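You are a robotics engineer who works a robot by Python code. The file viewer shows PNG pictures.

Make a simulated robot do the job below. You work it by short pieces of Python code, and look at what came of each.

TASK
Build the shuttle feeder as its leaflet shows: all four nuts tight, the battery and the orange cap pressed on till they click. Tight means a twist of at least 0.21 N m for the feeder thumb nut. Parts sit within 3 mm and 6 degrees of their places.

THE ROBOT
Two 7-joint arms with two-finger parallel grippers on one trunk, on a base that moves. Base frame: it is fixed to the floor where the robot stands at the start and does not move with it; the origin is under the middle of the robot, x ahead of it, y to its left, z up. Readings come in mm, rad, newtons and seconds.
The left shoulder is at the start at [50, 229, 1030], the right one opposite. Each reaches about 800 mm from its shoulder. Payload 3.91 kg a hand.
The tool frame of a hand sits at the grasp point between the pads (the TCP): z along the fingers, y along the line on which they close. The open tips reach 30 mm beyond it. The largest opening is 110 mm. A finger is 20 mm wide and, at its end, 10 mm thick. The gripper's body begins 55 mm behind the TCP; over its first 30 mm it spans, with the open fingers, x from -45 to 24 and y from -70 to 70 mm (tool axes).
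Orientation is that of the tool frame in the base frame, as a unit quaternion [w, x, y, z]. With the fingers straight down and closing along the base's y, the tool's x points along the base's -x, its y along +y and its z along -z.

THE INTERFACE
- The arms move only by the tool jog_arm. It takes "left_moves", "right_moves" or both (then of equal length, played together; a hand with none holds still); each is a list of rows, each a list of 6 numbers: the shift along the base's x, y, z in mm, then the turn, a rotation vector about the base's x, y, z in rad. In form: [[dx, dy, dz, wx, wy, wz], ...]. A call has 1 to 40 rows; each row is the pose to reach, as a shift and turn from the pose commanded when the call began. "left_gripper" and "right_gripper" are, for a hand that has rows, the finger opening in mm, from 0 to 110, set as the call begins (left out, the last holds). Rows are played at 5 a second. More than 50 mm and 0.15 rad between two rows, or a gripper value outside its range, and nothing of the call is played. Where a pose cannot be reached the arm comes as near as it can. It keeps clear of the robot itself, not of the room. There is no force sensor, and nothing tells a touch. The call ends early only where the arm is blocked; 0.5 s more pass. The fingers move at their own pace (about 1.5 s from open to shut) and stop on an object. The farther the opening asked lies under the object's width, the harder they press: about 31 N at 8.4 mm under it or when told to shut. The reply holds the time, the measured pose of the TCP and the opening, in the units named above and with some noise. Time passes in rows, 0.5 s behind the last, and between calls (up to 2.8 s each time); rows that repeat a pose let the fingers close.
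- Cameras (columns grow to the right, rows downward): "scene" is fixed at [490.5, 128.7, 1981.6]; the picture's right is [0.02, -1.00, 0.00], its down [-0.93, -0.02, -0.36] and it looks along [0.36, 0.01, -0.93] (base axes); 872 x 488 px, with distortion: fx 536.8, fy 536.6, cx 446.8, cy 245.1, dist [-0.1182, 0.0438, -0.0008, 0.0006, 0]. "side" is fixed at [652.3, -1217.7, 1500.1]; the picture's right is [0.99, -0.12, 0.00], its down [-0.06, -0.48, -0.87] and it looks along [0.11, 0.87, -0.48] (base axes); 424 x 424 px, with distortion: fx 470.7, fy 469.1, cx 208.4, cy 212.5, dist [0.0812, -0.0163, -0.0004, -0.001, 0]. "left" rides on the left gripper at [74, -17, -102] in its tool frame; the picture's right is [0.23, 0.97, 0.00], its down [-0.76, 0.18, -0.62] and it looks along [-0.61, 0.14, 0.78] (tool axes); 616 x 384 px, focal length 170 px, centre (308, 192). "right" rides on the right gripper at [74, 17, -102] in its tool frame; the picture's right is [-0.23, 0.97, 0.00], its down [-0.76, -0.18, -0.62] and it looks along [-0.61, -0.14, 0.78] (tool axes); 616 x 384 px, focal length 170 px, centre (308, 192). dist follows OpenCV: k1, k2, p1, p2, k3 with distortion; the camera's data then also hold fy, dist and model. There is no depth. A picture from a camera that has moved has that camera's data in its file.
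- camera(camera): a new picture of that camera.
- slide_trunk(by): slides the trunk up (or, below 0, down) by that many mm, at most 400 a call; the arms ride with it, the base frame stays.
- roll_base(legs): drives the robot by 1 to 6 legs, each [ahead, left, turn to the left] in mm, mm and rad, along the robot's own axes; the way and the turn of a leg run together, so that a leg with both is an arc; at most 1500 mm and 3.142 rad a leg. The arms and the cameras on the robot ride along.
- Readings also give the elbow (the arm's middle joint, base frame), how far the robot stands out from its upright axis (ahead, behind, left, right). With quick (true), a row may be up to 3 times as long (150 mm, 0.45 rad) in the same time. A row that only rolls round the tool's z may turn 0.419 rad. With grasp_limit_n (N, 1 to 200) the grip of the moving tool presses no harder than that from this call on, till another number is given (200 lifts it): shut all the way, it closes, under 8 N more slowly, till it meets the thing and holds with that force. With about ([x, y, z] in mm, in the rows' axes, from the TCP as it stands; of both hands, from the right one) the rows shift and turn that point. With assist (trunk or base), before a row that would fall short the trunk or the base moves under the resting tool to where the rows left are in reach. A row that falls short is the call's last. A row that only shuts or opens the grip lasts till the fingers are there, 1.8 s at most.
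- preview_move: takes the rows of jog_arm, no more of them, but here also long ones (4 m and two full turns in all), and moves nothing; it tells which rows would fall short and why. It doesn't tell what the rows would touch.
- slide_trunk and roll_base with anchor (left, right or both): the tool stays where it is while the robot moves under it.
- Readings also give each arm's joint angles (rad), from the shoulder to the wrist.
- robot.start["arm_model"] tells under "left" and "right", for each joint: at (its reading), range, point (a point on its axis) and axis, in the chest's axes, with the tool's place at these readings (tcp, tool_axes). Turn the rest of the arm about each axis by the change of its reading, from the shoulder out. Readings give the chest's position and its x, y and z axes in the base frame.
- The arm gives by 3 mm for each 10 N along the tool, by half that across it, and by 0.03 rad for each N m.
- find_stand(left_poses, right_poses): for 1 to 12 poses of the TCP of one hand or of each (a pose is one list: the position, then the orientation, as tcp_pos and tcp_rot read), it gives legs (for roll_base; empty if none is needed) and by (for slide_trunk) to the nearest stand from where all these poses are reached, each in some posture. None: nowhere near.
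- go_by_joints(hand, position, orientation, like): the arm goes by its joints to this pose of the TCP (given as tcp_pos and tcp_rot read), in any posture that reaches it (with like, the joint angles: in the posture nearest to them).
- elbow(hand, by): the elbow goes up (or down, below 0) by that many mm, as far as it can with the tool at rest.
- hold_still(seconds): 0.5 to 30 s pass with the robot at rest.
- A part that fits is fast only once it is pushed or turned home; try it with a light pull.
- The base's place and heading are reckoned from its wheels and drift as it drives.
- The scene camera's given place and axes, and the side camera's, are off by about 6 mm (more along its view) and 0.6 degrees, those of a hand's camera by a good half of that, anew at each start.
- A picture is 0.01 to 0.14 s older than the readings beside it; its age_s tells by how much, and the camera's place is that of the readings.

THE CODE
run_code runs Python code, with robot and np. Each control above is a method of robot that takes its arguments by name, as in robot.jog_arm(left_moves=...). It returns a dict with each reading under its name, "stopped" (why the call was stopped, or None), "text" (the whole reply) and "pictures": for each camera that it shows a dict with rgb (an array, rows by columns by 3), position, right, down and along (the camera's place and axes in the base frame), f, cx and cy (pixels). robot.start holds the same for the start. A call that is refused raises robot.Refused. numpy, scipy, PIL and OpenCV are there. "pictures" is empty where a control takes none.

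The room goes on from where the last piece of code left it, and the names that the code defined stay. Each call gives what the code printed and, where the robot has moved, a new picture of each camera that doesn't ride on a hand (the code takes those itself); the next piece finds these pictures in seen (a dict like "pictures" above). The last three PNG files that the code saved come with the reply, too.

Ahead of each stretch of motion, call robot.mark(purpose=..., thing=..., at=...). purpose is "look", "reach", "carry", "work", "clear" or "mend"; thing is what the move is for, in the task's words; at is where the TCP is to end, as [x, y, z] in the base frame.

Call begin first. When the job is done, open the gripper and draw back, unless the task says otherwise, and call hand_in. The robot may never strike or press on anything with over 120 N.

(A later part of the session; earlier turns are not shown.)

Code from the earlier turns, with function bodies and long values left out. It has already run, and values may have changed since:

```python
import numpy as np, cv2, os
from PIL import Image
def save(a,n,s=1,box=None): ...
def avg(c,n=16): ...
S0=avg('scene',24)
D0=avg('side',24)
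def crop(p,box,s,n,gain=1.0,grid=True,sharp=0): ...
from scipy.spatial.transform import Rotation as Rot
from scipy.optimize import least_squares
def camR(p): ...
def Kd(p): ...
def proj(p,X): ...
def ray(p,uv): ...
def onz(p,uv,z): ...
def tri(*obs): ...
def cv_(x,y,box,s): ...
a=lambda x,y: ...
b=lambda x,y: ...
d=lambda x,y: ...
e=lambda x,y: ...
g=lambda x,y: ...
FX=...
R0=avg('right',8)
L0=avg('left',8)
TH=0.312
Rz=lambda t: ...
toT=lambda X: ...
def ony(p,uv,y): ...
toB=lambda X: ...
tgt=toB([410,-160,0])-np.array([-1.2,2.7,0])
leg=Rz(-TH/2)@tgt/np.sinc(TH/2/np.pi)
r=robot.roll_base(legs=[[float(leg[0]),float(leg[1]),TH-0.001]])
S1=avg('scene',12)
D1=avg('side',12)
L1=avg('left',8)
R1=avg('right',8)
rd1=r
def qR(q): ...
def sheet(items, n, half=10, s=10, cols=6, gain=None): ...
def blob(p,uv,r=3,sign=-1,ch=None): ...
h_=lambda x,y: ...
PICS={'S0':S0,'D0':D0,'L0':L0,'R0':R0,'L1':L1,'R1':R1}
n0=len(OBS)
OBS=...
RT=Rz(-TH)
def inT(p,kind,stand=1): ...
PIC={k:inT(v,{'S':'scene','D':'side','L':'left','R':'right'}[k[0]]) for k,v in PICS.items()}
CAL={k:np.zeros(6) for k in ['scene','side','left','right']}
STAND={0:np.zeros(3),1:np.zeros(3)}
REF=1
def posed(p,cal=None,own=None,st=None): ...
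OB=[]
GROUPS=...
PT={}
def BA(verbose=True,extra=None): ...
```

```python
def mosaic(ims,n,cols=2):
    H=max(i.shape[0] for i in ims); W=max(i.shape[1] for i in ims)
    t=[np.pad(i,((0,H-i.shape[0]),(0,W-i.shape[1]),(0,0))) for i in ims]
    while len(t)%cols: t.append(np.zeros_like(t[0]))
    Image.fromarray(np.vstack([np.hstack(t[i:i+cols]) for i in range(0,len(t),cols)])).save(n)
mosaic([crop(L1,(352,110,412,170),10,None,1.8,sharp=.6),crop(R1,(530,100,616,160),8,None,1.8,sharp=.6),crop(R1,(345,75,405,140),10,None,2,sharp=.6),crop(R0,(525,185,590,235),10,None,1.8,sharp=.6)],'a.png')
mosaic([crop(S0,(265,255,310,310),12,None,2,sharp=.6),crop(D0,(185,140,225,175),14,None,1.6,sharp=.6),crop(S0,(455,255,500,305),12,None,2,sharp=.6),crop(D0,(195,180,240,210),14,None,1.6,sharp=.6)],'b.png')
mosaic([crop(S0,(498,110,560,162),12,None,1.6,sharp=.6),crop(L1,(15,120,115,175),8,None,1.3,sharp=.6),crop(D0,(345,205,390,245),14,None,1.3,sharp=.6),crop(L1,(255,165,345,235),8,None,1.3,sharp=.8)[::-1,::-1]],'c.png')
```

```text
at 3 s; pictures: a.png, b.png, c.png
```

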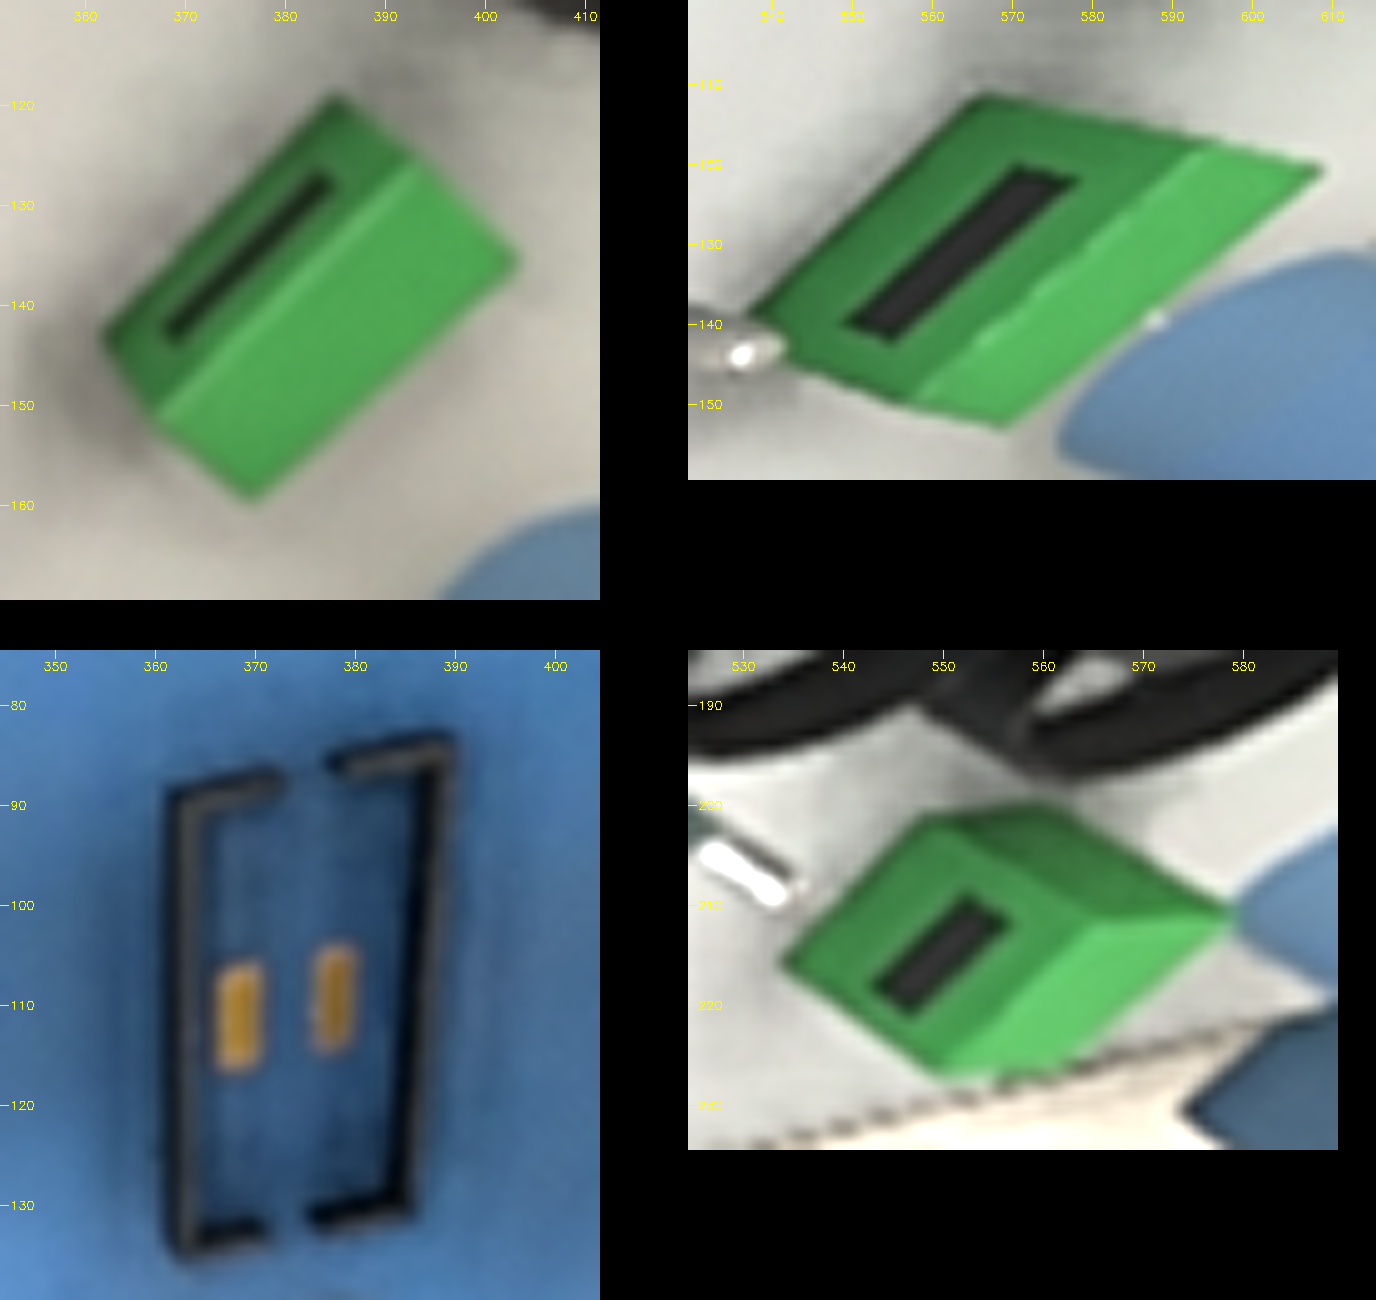

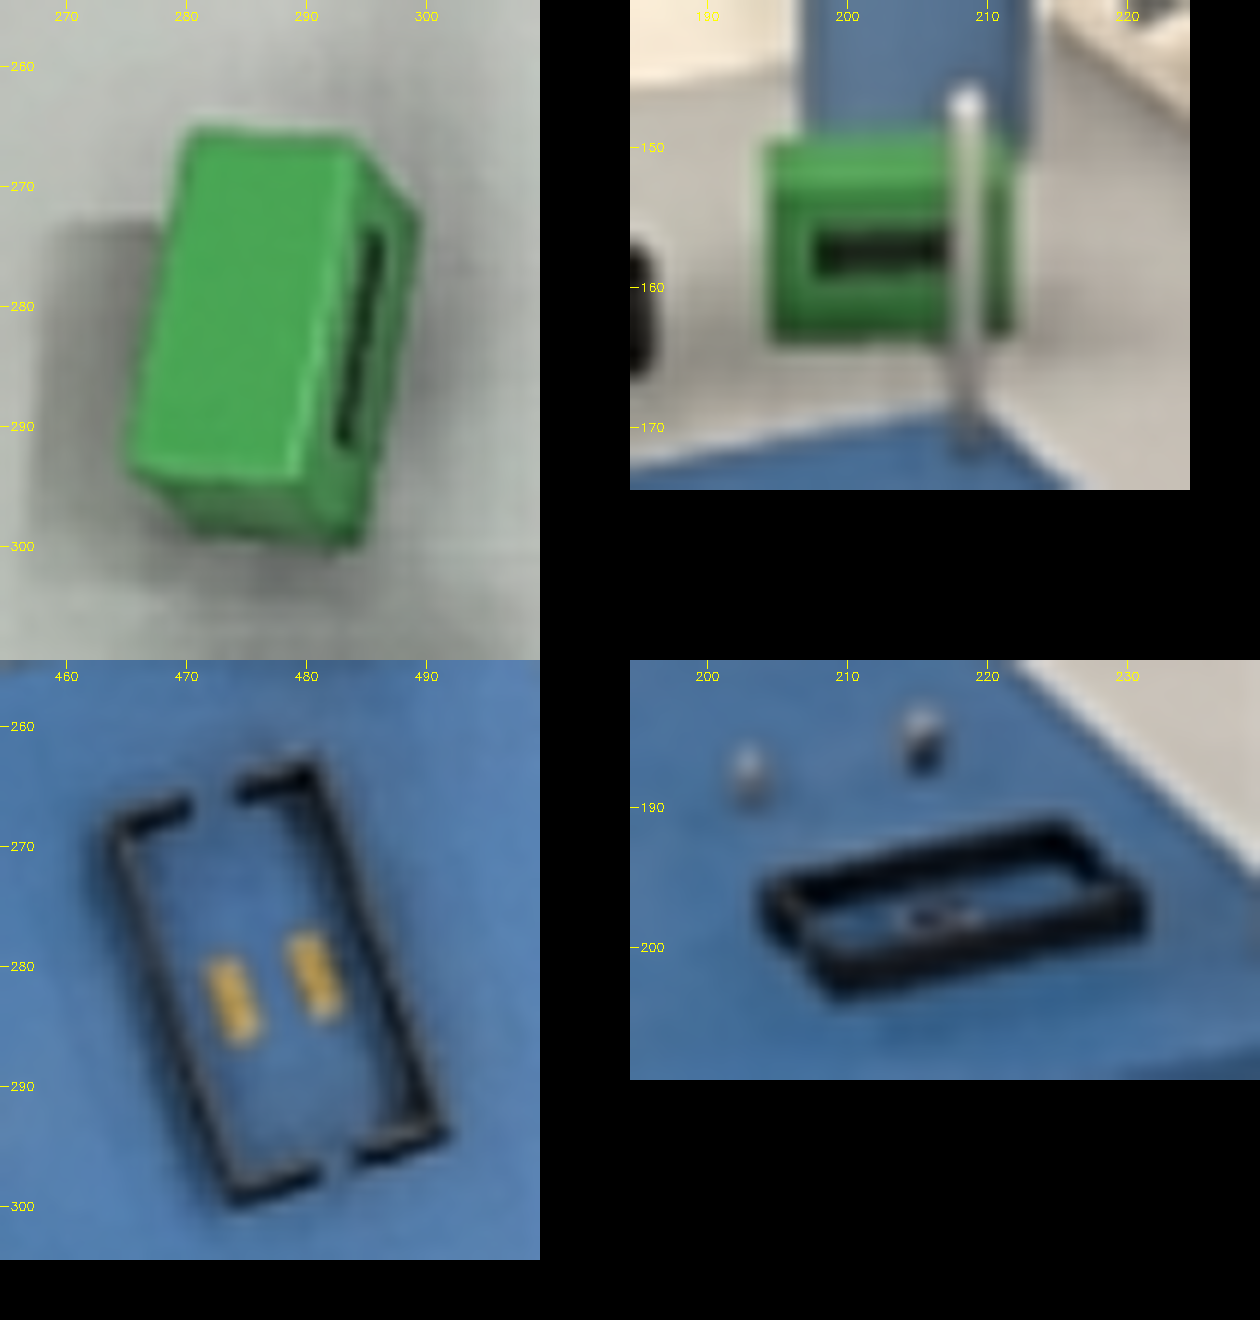

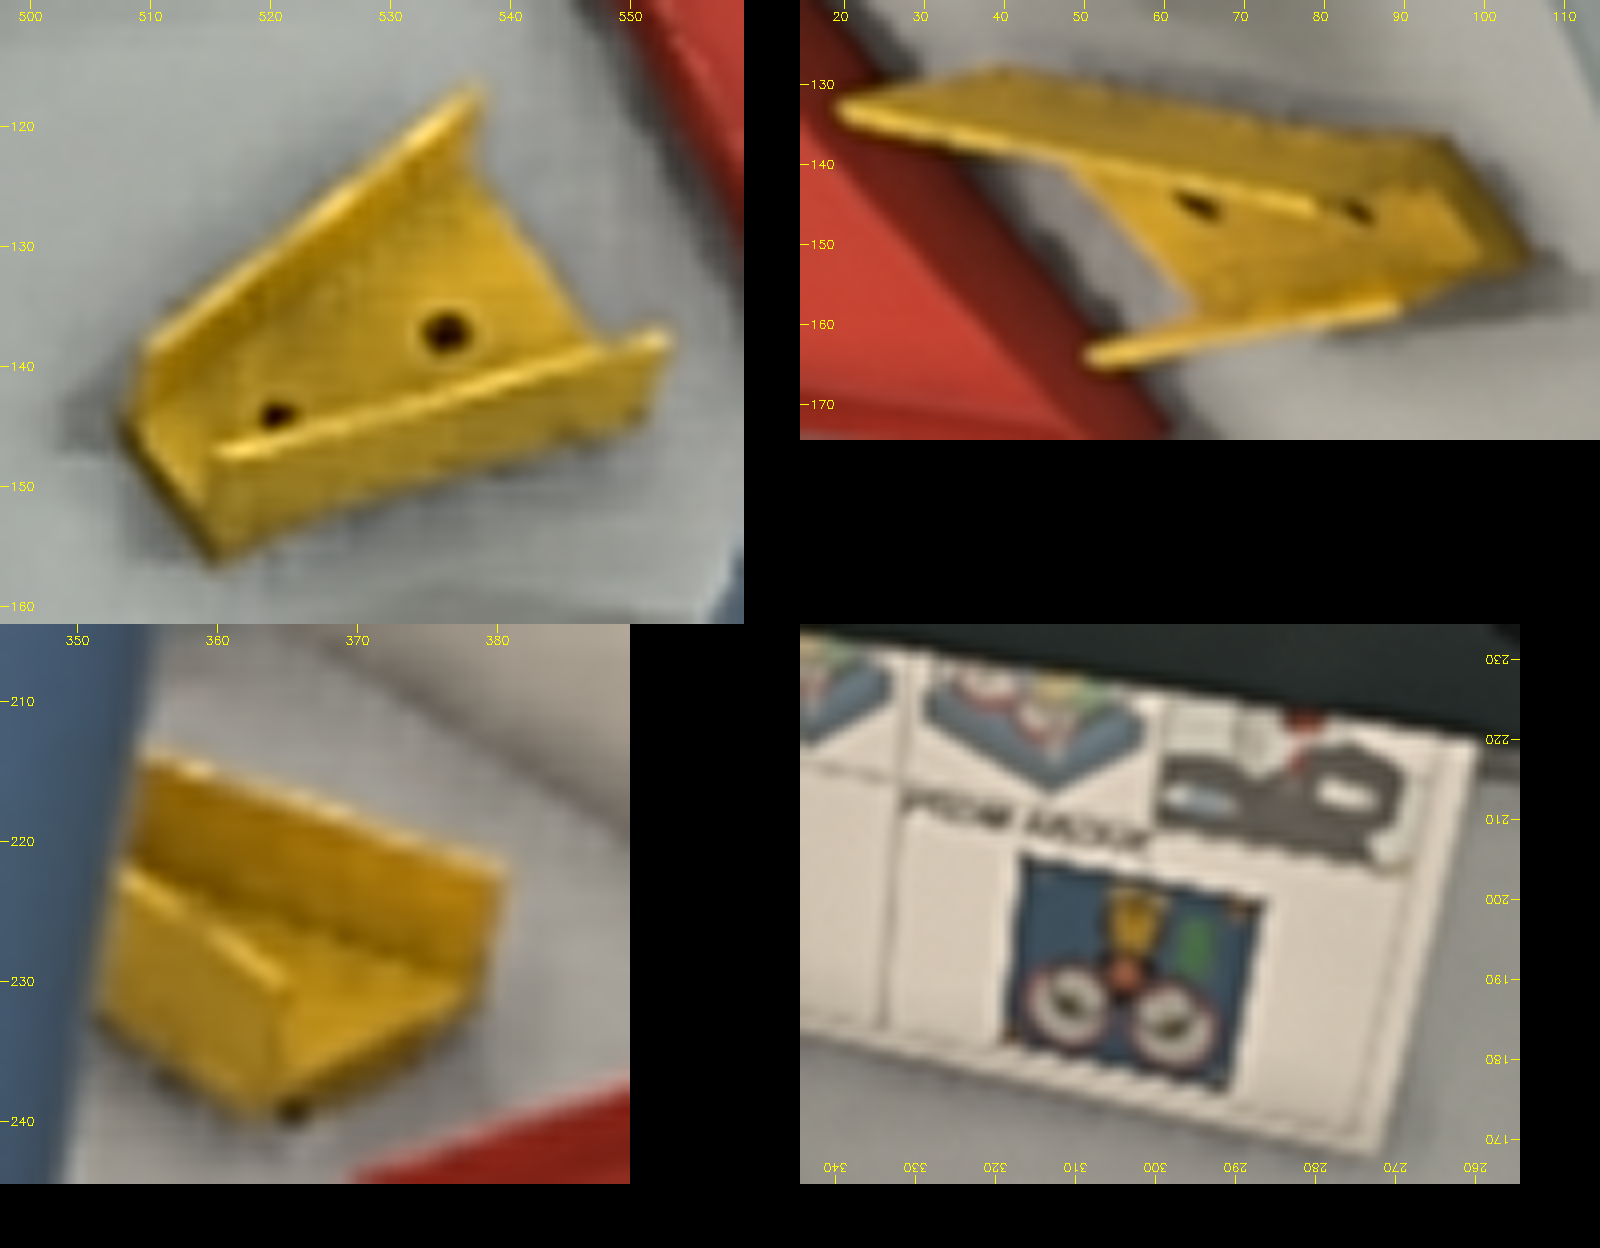

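```python
def prof(p,uv,nrm,w,ch=None):
    src=(p['f32'] if 'f32' in p else p['rgb']).astype(np.float32)
    t=np.arange(-w-.5,w+.51,.125); tg=np.c_[-nrm[:,1],nrm[:,0]]; acc=0
    for o in(-.7,0,.7):
        c=uv+o*tg
        acc=acc+cv2.remap(src,(c[:,:1]+nrm[:,:1]*t).astype(np.float32),(c[:,1:]+nrm[:,1:]*t).astype(np.float32),cv2.INTER_CUBIC)/3
    dv=acc[:,8:]-acc[:,:-8]
    gq=np.linalg.norm(dv,axis=2) if ch is None else np.clip(dv@np.float32(ch),0,None)
    tt=t[4:-4]; i=np.argmax(gq*np.exp(-(tt/(1.6*w))**2),1); gm=gq[np.arange(len(i)),i]
    ww=np.clip(gq-.7*gm[:,None],0,None)*(np.abs(tt[None]-tt[i][:,None])<1.3)
    off=(ww*tt).sum(1)/np.maximum(ww.sum(1),1e-9)
    ok=(i>0)&(i<len(tt)-1)&(uv[:,0]>2)&(uv[:,1]>2)&(uv[:,0]<src.shape[1]-3)&(uv[:,1]<src.shape[0]-3)
    return off,gm*ok
def efit(model,x0,pics,ws=(3,2,1.5,1.5),prior=None,gmin=5,show=None,s=8,quiet=False,free=None):
    # model(x,p)-> list of (pts Nx3, tangents Nx3, ch)
    x=np.array(x0,float); x00=x.copy(); prior=np.array(prior if prior is not None else [100.]*len(x),float)
    for w in ws:
        data=[]
        for p in pics:
            l=[]
            for P3,T3,ch in model(x,p):
                uv=proj(p,P3); tg=proj(p,P3+.01*T3)-uv; tg/=np.linalg.norm(tg,axis=1)[:,None]+1e-12; nr=np.c_[tg[:,1],-tg[:,0]]
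                off,gm=prof(p,uv,nr,w,ch); wt=np.clip((gm-gmin)/gmin,0,1)*p.get('wt',1)
                if 'mask' in p: wt=wt*p['mask'][np.clip(uv[:,1].round().astype(int),0,p['mask'].shape[0]-1),np.clip(uv[:,0].round().astype(int),0,p['mask'].shape[1]-1)]
                l.append((uv+nr*off[:,None],nr,wt))
            data.append(l)
        def f(y):
            o=[]
            for p,l in zip(pics,data):
                for (P3,T3,ch),(tu,nr,wt) in zip(model(y,p),l): o.append(((proj(p,P3)-tu)*nr).sum(1)*wt/.3)
            return np.concatenate(o+[(y-x00)/prior])
        sol=least_squares(f,x,loss='cauchy',f_scale=1.2,x_scale=np.minimum(prior,1)); x=sol.x
    sd=np.sqrt(np.diag(np.linalg.inv(sol.jac.T@sol.jac)))
    rr=sol.fun[:-len(x)]; rr=rr[rr!=0]
    if not quiet: print('fit',np.round(x,3).tolist(),'sd',sd,'n',len(rr),'med px',round(float(np.median(np.abs(rr)))*.3,2))
    if show:
        ims=[]
        for p,l in zip(pics,data):
            al=np.vstack([proj(p,m[0]) for m in model(x,p)]); Hh,Ww=p['rgb'].shape[:2]
            box=(max(0,int(al[:,0].min())-8),max(0,int(al[:,1].min())-8),min(Ww,int(al[:,0].max())+9),min(Hh,int(al[:,1].max())+9))
            ss=min(14,(700 if len(pics)>1 else 1000)/max(box[2]-box[0],box[3]-box[1]))
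            im=crop(p,box,ss,None,min(2.5,235/np.percentile(p['rgb'][box[1]:box[3],box[0]:box[2]],99)))
            wts=np.concatenate([t[2] for t in l])
            for q,wq in zip(al,wts): cv2.circle(im,(int((q[0]-box[0]+.5)*ss),int((q[1]-box[1]+.5)*ss)),1 if wq<.3 else 2,(255,0,255) if wq>=.3 else (0,255,255),-1)
            ims.append(im)
        mosaic(ims,show,min(len(ims),2))
    return x
def seg(A,B,n=10,ch=None,m=.1):
    A=np.array(A,float);B=np.array(B,float); t=np.linspace(m,1-m,n)[:,None]; return (A+(B-A)*t,np.tile((B-A)/np.linalg.norm(B-A),(n,1)),ch)
def circ(c,r,n=36,a0=0,a1=2*np.pi,ch=None,R=np.eye(3)):
    t=a0+(a1-a0)*(np.arange(n)+.5)/n; return (np.array(c)+r*np.c_[np.cos(t),np.sin(t),0*t]@R.T,np.c_[-np.sin(t),np.cos(t),0*t]@R.T,ch)
def box8(u,v,yaw,L,W,z0,z1):
    return np.array([Rz(yaw)@[sx*L/2,sy*W/2,0]+[u,v,z] for z in(z0,z1) for sx,sy in[(1,1),(-1,1),(-1,-1),(1,-1)]])
def hull_edges(C,p,C0,n=10,ch=None):
    hh=cv2.convexHull(proj(p,C0).astype(np.float32),returnPoints=False,clockwise=False).ravel()
    return [seg(C[hh[i]],C[hh[(i+1)%len(hh)]],n,ch) for i in range(len(hh))]
Q=lambda k:posed(PIC[k])
bs=lambda x,y:cv_(x,y,(265,255),12); bl=lambda x,y:cv_(x,y,(352,110),10); br=lambda x,y:cv_(x-688,y,(530,100),8)
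cs=[tri((Q('S0'),bs(*s_)),(Q('L1'),bl(*l_)),(Q('R1'),br(*r_))) for s_,l_,r_ in[((190,126),(252,504),(1006,430)),((352,137),(155,420),(908,402)),((302,478),(415,160),(1213,143)),((127,468),(523,258),(1326,170))]]
print(cs); cs=np.array([c[0] for c in cs]); c=cs.mean(0); dv=cs[0]+cs[1]-cs[2]-cs[3]
x0=[c[0],c[1],np.arctan2(dv[1],dv[0]),np.linalg.norm(dv)/2,np.linalg.norm(cs[0]-cs[1]),760,c[2]]
GRN=[.5,-1,.5]
bat=efit(lambda x,p:hull_edges(box8(*x),p,box8(*x0),8,GRN),x0,[Q('S0'),Q('L1'),Q('R1'),Q('D0')],show='a.png')
hs=lambda x,y:cv_(x,y-660,(455,255),12); hr=lambda x,y:cv_(x,y-650,(345,75),10)
hc=np.array([tri((Q('S0'),hs(*s_)),(Q('R1'),hr(*r_)))[0] for s_,r_ in[((105,820),(420,1220)),((318,752),(172,1265)),((455,1135),(166,788)),((232,1212),(458,733))]]); print(hc,hc.mean(0))
cS=lambda x,y:cv_(x,y,(498,110),12); cL=lambda x,y:cv_(x-800,y,(15,120),8)
for n_,s_,l_ in [('wideFarTop',(478,92),(1090,358)),('wideNearTop',(668,340),(843,108)),('narFarTop',(150,347),(1400,305)),('narNearTop',(220,452),(1320,208)),('narNearBot',(218,570),(1448,135)),('narFarBot',(118,428),(1533,262)),('wideNearBot',(645,425),(1000,65)),('H2',(446,333),(1197,205)),('H1',(277,417),(1355,212))]:
    print(n_,*tri((Q('S0'),cS(*s_)),(Q('L1'),cL(*l_))))
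```

```text
[(array([998.05, 225.37, 809.7 ]), [0.7, 1.2, 0.8]), (array([985.6 , 195.85, 808.73]), [0.3, 1.1, 1.3]), (array([922.79, 219.18, 809.2 ]), [0.6, 1.6, 1.5]), (array([934.94, 251.08, 808.79]), [0.7, 1.4, 1.2])]
fit [959.184, 223.065, -0.35, 67.091, 32.944, 763.937, 810.571] sd [0.18 0.28 0.01 0.24 0.56 0.46 0.32] n 185 med px 0.15
[[ 857.79 -172.67  837.64]
 [ 859.92 -215.59  832.37]
 [ 781.46 -216.01  832.47]
 [ 781.17 -171.97  833.81]] [ 820.09 -194.06  834.07]
wideFarTop [1197.53 -485.54  807.51] [0.5, 0.6]
wideNearTop [1129.33 -502.98  804.54] [0.4, 0.6]
narFarTop [1160.34 -397.37  802.47] [0.6, 0.7]
narNearTop [1131.79 -402.54  802.85] [0.5, 0.7]
narNearBot [1126.48 -404.83  762.74] [0.1, 0.2]
narFarBot [1163.22 -394.91  767.01] [0.4, 0.4]
wideNearBot [1128.83 -503.66  771.52] [0.2, 0.3]
H2 [1158.99 -468.1   777.72] [0.5, 0.6]
H1 [1150.07 -425.51  777.5 ] [0.4, 0.5]
at 3 s; pictures: a.png
```

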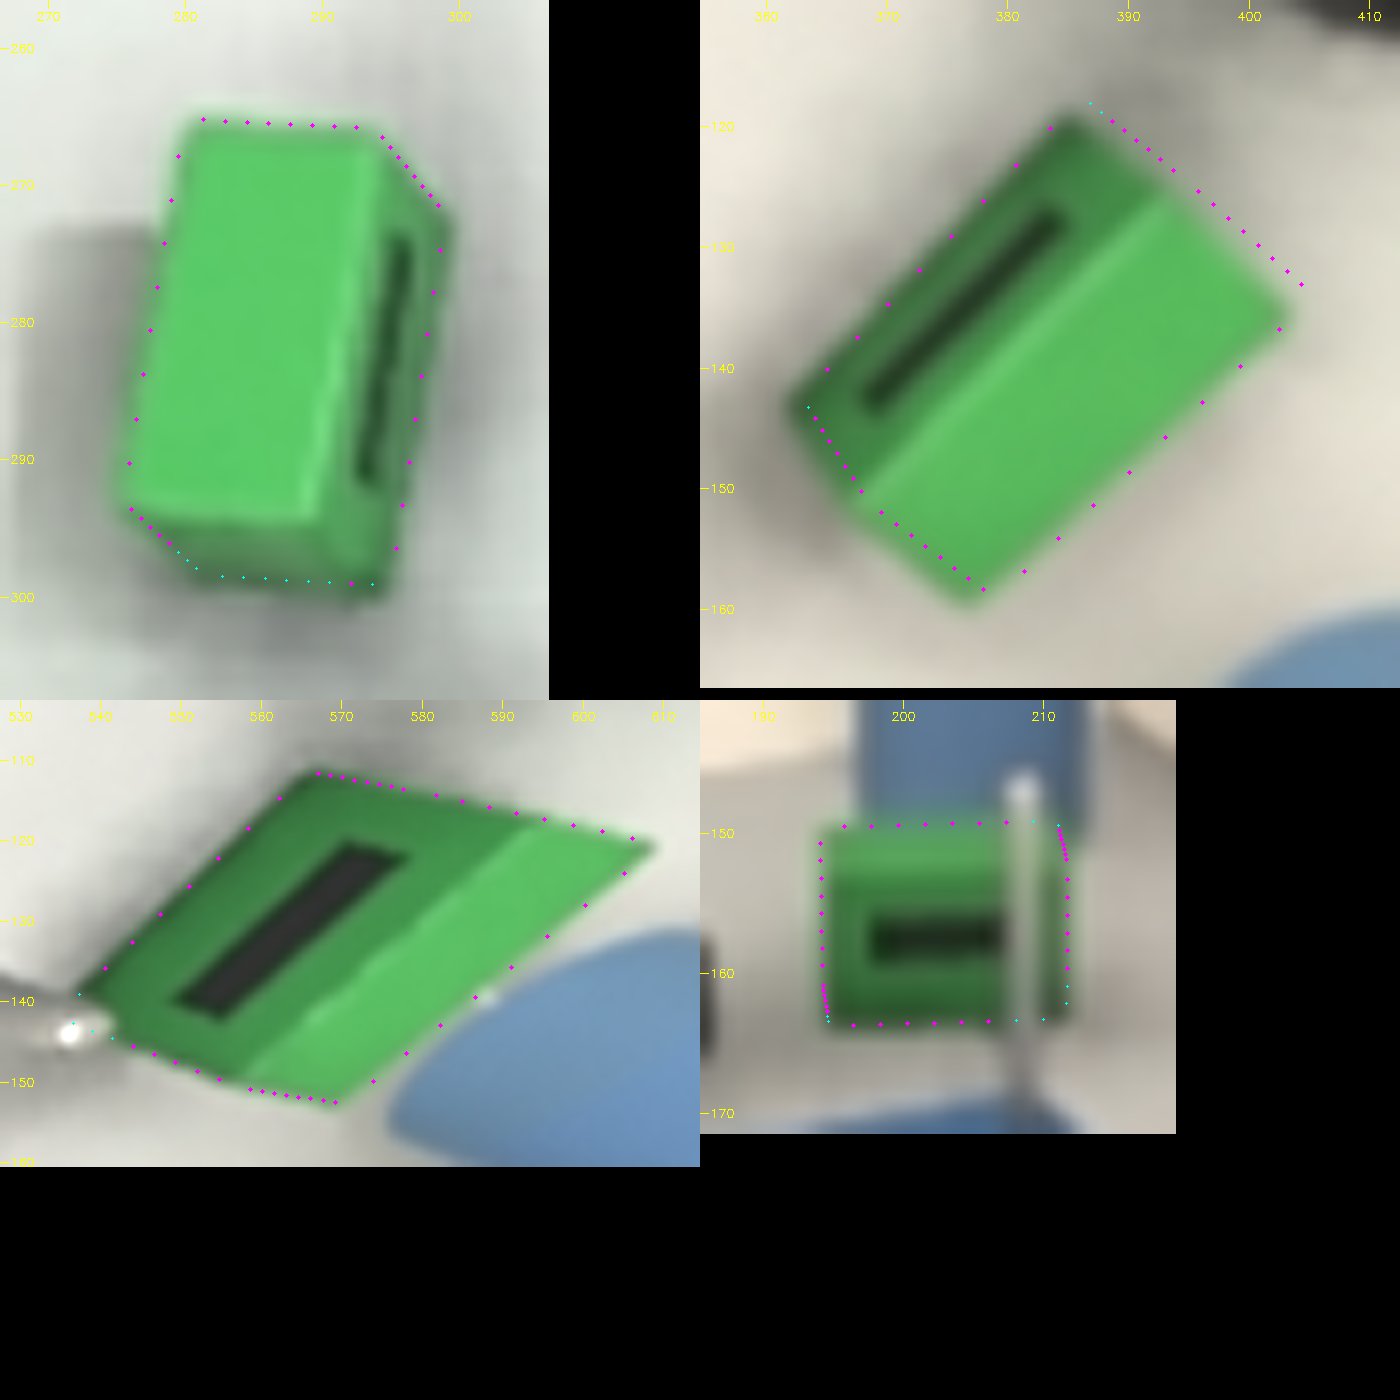

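```python
from scipy.spatial.transform import Slerp
R00=np.diag([-1.,1,-1])
def RY(yaw,tilt=0): return Rz(yaw)@Rot.from_rotvec([0,-tilt,0]).as_matrix()@R00
def yaw_of(R): return float(np.arctan2(-R[0,1],R[1,1]))
def err_of(R,Rref): return Rot.from_matrix(R@Rref.T).as_rotvec()
def rdpose(r,h): return RT@np.array(r[h+'_tcp_pos'],float), RT@qR(r[h+'_tcp_rot'])
LAST=rd1; LOG=[]
hd=0.336-TH
CMD={h:[rdpose(rd1,h)[0],RY(hd)] for h in('left','right')}
GR={'left':110,'right':110}
def plan(p0,R0_,wps,v=45,w=.13,rnd=35,ease=True):
    Ps=[np.array(p0,float)]+[np.array(q[0],float) for q in wps]; Rs=[R0_]
    for q in wps: Rs.append(Rs[-1] if q[1] is None else q[1])
    vs=[q[2] if len(q)>2 else v for q in wps]
    cost=[max(np.linalg.norm(Ps[i+1]-Ps[i])/vs[i],np.linalg.norm(err_of(Rs[i+1],Rs[i]))/w,1e-3) for i in range(len(wps))]
    s=np.r_[0,np.cumsum(cost)]; sl=Slerp(s,Rot.from_matrix(np.array(Rs)))
    Ps=np.array(Ps); lin=lambda t:np.array([np.interp(t,s,Ps[:,k]) for k in range(3)])
    def pos(t):
        for i in range(1,len(s)-1):
            d0=min(rnd/max(np.linalg.norm(Ps[i]-Ps[i-1]),1e-6),.45)*cost[i-1]; d1=min(rnd/max(np.linalg.norm(Ps[i+1]-Ps[i]),1e-6),.45)*cost[i]
            if s[i]-d0<t<s[i]+d1:
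                q=(t-s[i]+d0)/(d0+d1); return (1-q)**2*lin(s[i]-d0)+2*q*(1-q)*Ps[i]+q*q*lin(s[i]+d1)
        return lin(t)
    n=int(np.ceil(s[-1]+(1.2 if ease and s[-1]>1.5 else 0)))
    st=np.ones(max(n,1))
    if ease and n>=3: st[0]=.5; st[-1]=.35
    ts=np.minimum(np.cumsum(st)/st.sum()*s[-1],s[-1])
    return [(pos(t),sl(t).as_matrix()) for t in ts]
def rows_of(h,poses):
    p0,R0_=CMD[h]; return [[float(v) for v in np.r_[RT.T@(p-p0),RT.T@err_of(R,R0_)]] for p,R in poses]
def status(r,hs=('left','right')):
    for h in hs:
        p,R=rdpose(r,h); print(h[0].upper(),'pos',p,'d',p-CMD[h][0],'yaw %.3f'%yaw_of(R),'rerr',np.round(err_of(R,CMD[h][1])*1e3,1),'w',r[h+'_width'],'J',r[h+'_joint angles'],'elb',np.round(RT@r[h+'_elbow']))
    print('t',r['time'],'chest',RT@r['chest position'],'stopped',r['stopped'])
def play(paths,grip=None,quiet=False,**kw):
    global LAST
    n=max(len(v) for v in paths.values()); args={}
    for h,ps in paths.items():
        ps=list(ps)+[ps[-1]]*(n-len(ps)); args[h+'_moves']=rows_of(h,ps)
        if grip and h in grip: args[h+'_gripper']=float(grip[h]); GR[h]=grip[h]
    r=robot.jog_arm(**args,**kw); LAST=r
    for h,ps in paths.items(): CMD[h]=[ps[-1][0].copy(),ps[-1][1].copy()]
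    LOG.append((r,{h:[CMD[h][0].copy(),CMD[h][1].copy()] for h in CMD}))
    if not quiet: status(r,list(paths))
    if r['stopped']: print(r['text']); raise RuntimeError('stopped')
    return r
def path(h,wps,**k): return plan(*CMD[h],wps,**k)
def mv(h,wps,grip=None,hold=0,quiet=False,limit=None,**k):
    ps=path(h,wps,**k); ps+= [ps[-1]]*hold
    return play({h:ps},None if grip is None else {h:grip},quiet,**({} if limit is None else {'grasp_limit_n':limit}))
def gr(h,wd,limit=None,quiet=False): return play({h:[tuple(CMD[h])]},{h:wd},quiet,**({} if limit is None else {'grasp_limit_n':limit}))
def pv(h,wps,**k):
    r=robot.preview_move(**{h+'_moves':rows_of(h,path(h,wps,**k))}); print(r['text'])
def mark(purpose,thing,at): robot.mark(purpose=purpose,thing=thing,at=[round(float(v),1) for v in RT.T@np.array(at,float)])
CUR=1
def snap(c,name=None,n=6):
    p=inT(avg(c,n),c,CUR); p['rd']=LAST
    if name: PIC[name]=p
    return p
print(CMD)
pv('left',[([959,223,885],RY(-.36)),([959,223,809],None),([959,223,960],None),([820,-194,960],RY(0)),([820,-194,870],None)])
pv('right',[([840,-420,1010],RY(-.5))])
def onv(p,uv,y):
    v=ray(p,uv); return p['position']+v*(y-p['position'][1])/v[1]
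for n_,xy,y in [('pelvis front',(203,640),-160),('pelvis front r',(190,690),-260),('chest bot',(200,545),-250),('knee',(457,875),-280),('thigh top',(200,735),-280),('shoulder bot',(275,548),-389)]: print(n_,onv(Q('D1'),cv_(*xy,(0,0),2.5),y))
```

```text
{'left': [array([ 938.09,   53.42, 1045.6 ]), array([[-1.  , -0.02,  0.  ],
       [-0.02,  1.  ,  0.  ],
       [ 0.  ,  0.  , -1.  ]])], 'right': [array([ 797.65, -306.76, 1042.7 ]), array([[-1.  , -0.02,  0.  ],
       [-0.02,  1.  ,  0.  ],
       [ 0.  ,  0.  , -1.  ]])]}
every row is in reach
every row is in reach
pelvis front [ 394.61 -160.    712.26]
pelvis front r [ 361.16 -260.    717.9 ]
chest bot [ 395.04 -250.    886.71]
knee [ 656.15 -280.    336.53]
thigh top [ 361.97 -280.    670.28]
shoulder bot [ 443.21 -389.    943.78]
at 3 s; pictures: scene, side
```

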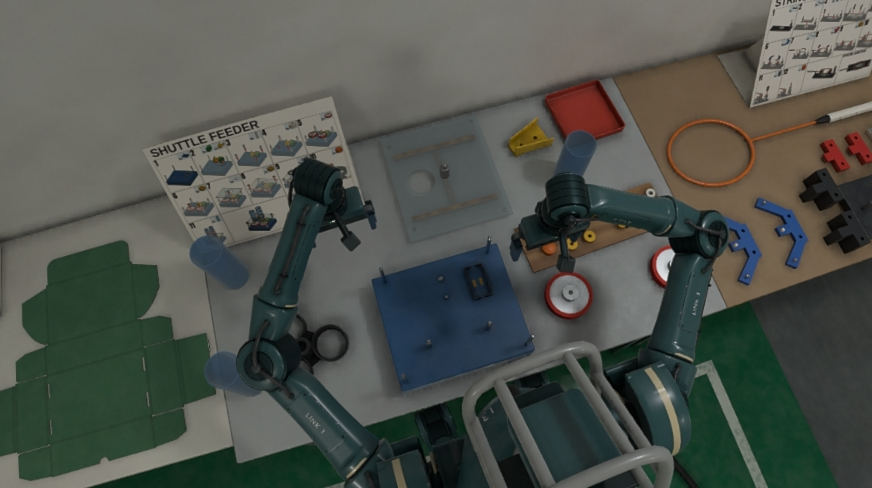

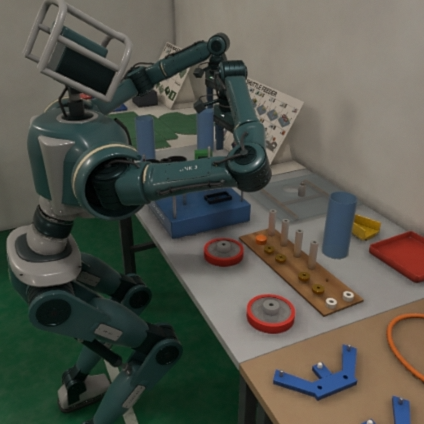

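```python
mark('reach','battery',[959,223,809])
r=play({'left':path('left',[([959,223,960],RY(-.3)),([959,223,875],RY(-.36))],rnd=70),'right':path('right',[([850,-430,990],RY(-.4))],v=30)},{'left':62})
snap('left','L2'); snap('right','R2')
crop(PIC['L2'],(0,0,616,260),2.4,'a.png',1.3)
crop(PIC['R2'],(0,0,616,260),2.4,'b.png',1.3)
```

```text
L pos [959.49 225.67 873.8 ] d [ 0.49  2.67 -1.2 ] yaw -0.360 rerr [0.7 1.9 0. ] w 61.5 J [1.634, 0.853, -1.585, 1.182, 1.599, -1.621, -0.054] elb [ 667.  296. 1048.]
R pos [ 849.55 -431.2   989.5 ] d [-0.45 -1.2  -0.5 ] yaw -0.402 rerr [ 5.6 -2.1 -2. ] w 109.9 J [1.927, 1.009, -1.564, 1.789, -1.309, 1.824, -1.901] elb [ 643. -636. 1098.]
t 4.9 chest [ 409.16 -159.6  1033.9 ] stopped None
at 5 s; pictures: scene, side, a.png, b.png
```

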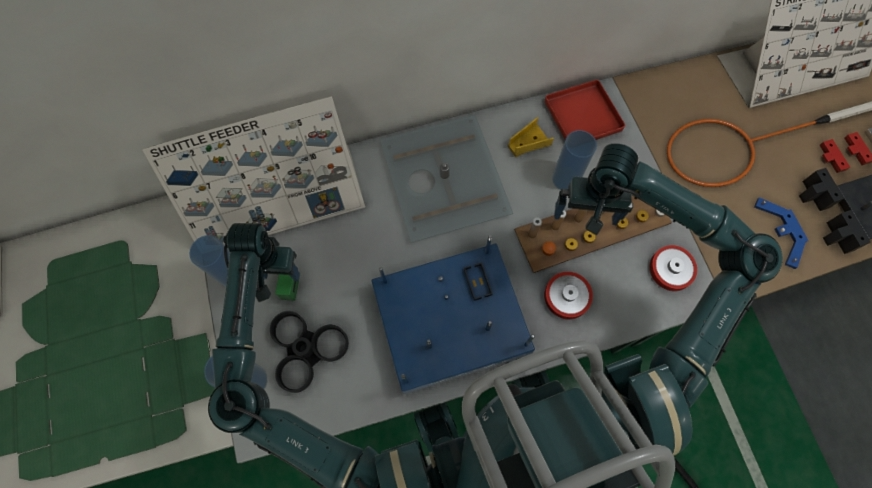

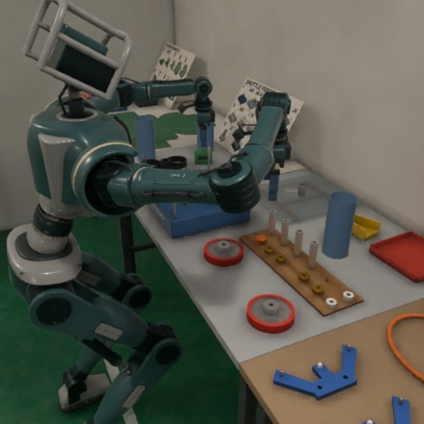

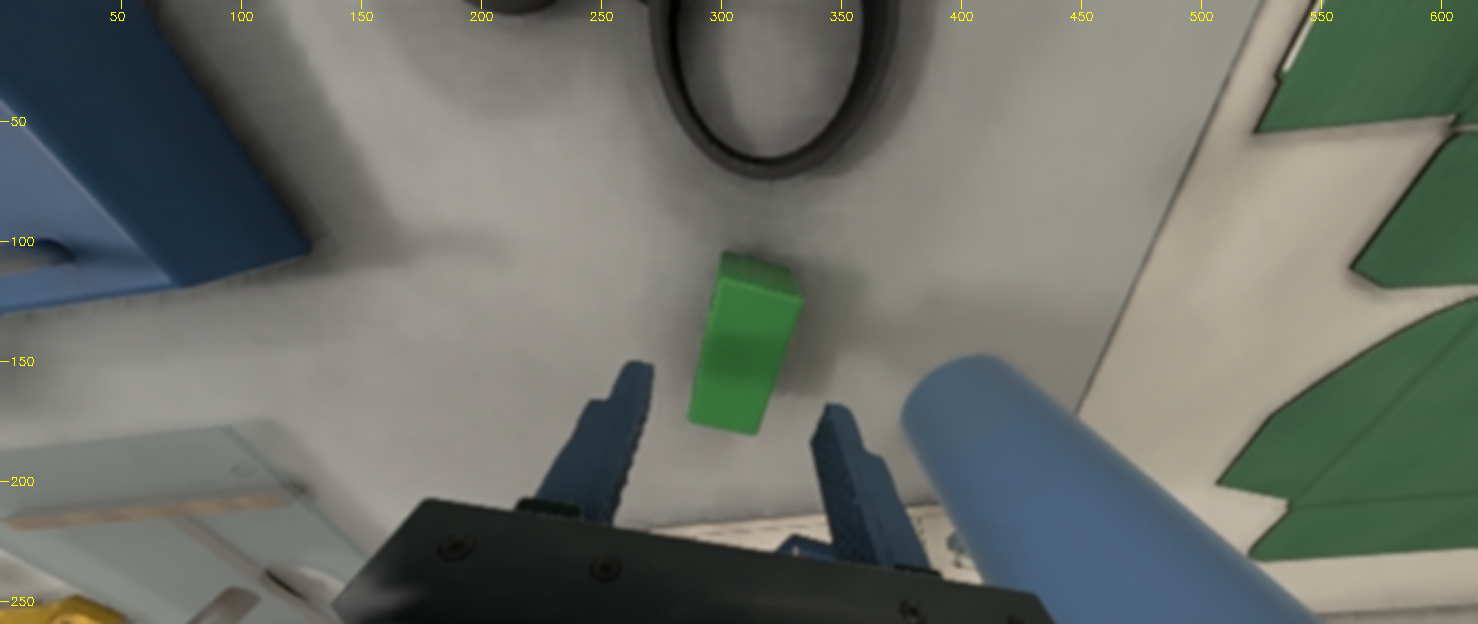

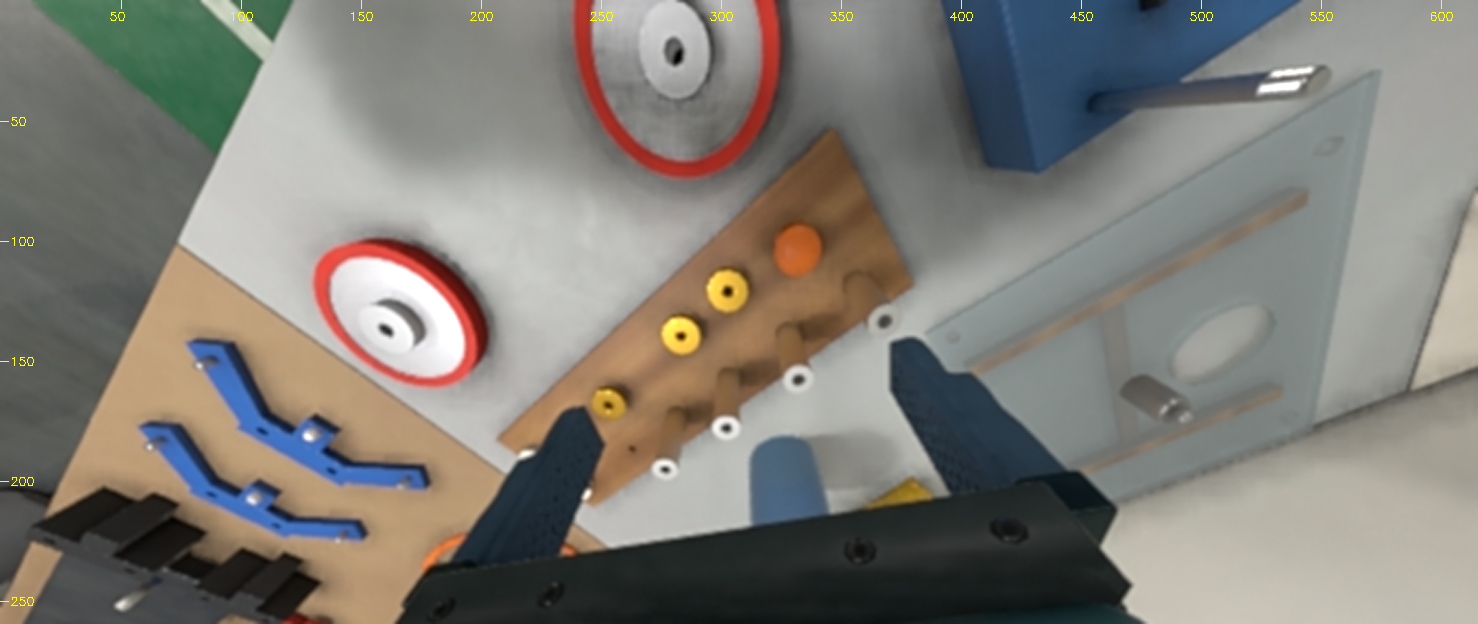

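```python
HOLE_R={'sp':4.5,'n':4,'w':5,'wh':5}
def addholes(pn,keys,show=None):
    p=posed(PIC[pn]); it=[]
    for k in keys:
        uv=proj(p,PT[k])[0]; dist=(PT[k]-p['position'])@p['along']
        rr=max(2.3,6.3*p['f']/dist); u2=blob(p,blob(p,uv,rr),rr)
        OB.append([k,pn,u2,.25]); it.append((k+' %.1f'%np.linalg.norm(u2-uv),p,u2))
    if show: sheet(it,show,half=8,s=10,cols=8)
addholes('R2',['wh1','wh2','n1','n2','n3','sp1','sp2','sp3','sp4'],'c.png')
for k,pn,xy in [('cBR','R2',(1038,172)),('bd2','R2',(832,129)),('bd1','R2',(914,287)),('bd3','R2',(498,439)),('dk3','R2',(925,332)),('dk4','R2',(1381,69)),('tFR','R2',(178,243)),('cBL','L2',(186,287)),('dk4','L2',(229,426))]: OB.append([k,pn,np.array(h_(*xy)),.7])
OB[:]=[o for o in OB if (o[0],o[1])!=('cFR','R0')]
# nominal camera in tool frame
def nomcam(h):
    sg=-1 if h=='left' else 1
    al=np.array([-.6058,-sg*.1420,.7828]); al/=np.linalg.norm(al); rt=np.array([al[1],-al[0],0]); rt/=np.linalg.norm(rt)
    return np.array([73.7,sg*17.2,-101.8]),np.array([rt,np.cross(al,rt),al])
def toolcam(p,cal=None):
    h=p['kind']; pos,R=nomcam(h); c=CAL[h] if cal is None else cal
    q=dict(p); q['position']=pos+R.T@c[:3]; q['right'],q['down'],q['along']=Rot.from_rotvec(c[3:]).as_matrix()@R; return q
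def toolpose(p):
    # tool pose belonging to the (adjusted) camera pose of a picture
    w_=posed(p); t_=toolcam(p); R=camR(w_).T@camR(t_); return w_['position']-R@t_['position'],R
print(nomcam('left'),nomcam('right'))
def fing(p,wd,box,s):
    im=crop(p,box,s,None,2.2); q=toolcam(p)
    for sy in(-1,1):
        for x_ in(10,-10):
            for z in range(-20,31,10):
                u=proj(q,[x_,sy*wd/2,z])[0]; cv2.circle(im,(int((u[0]-box[0]+.5)*s),int((u[1]-box[1]+.5)*s)),2,(255,0,255) if x_>0 else (0,255,0),-1)
    return im
mosaic([fing(PIC['L2'],62,(205,135,395,240),7),fing(PIC['L1'],110,(200,135,400,240),7)],'a.png',1)
mosaic([fing(PIC['R1'],110,(200,130,420,240),6)],'b.png',1)
BA(False)
```

```text
(array([  73.7,  -17.2, -101.8]), array([[ 0.23,  0.97,  0.  ],
       [-0.76,  0.18, -0.62],
       [-0.61,  0.14,  0.78]])) (array([  73.7,   17.2, -101.8]), array([[-0.23,  0.97,  0.  ],
       [-0.76, -0.18, -0.62],
       [-0.61, -0.14,  0.78]]))
scene [-6.94 -4.66  6.68  6.06 -6.08 -5.53] [5.   5.26 4.36 4.34 3.91 2.93]
side [ 4.32  9.92  1.84 -2.43 -0.97  1.3 ] [5.09 5.14 5.81 3.35 3.5  3.93]
left [-1.34 -0.34 -0.49  3.48  3.29  1.28] [1.92 1.93 2.89 3.84 3.68 2.77]
right [-0.    1.47  0.65  2.83 -3.05  4.53] [1.63 1.87 2.39 3.33 2.51 2.78]
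stand {0: array([1.77, 1.02, 0.05]), 1: array([0., 0., 0.])} cost 36.5 274
  res wh1 R2 [-0.97 -0.43]
at 5 s; pictures: c.png, a.png, b.png
```

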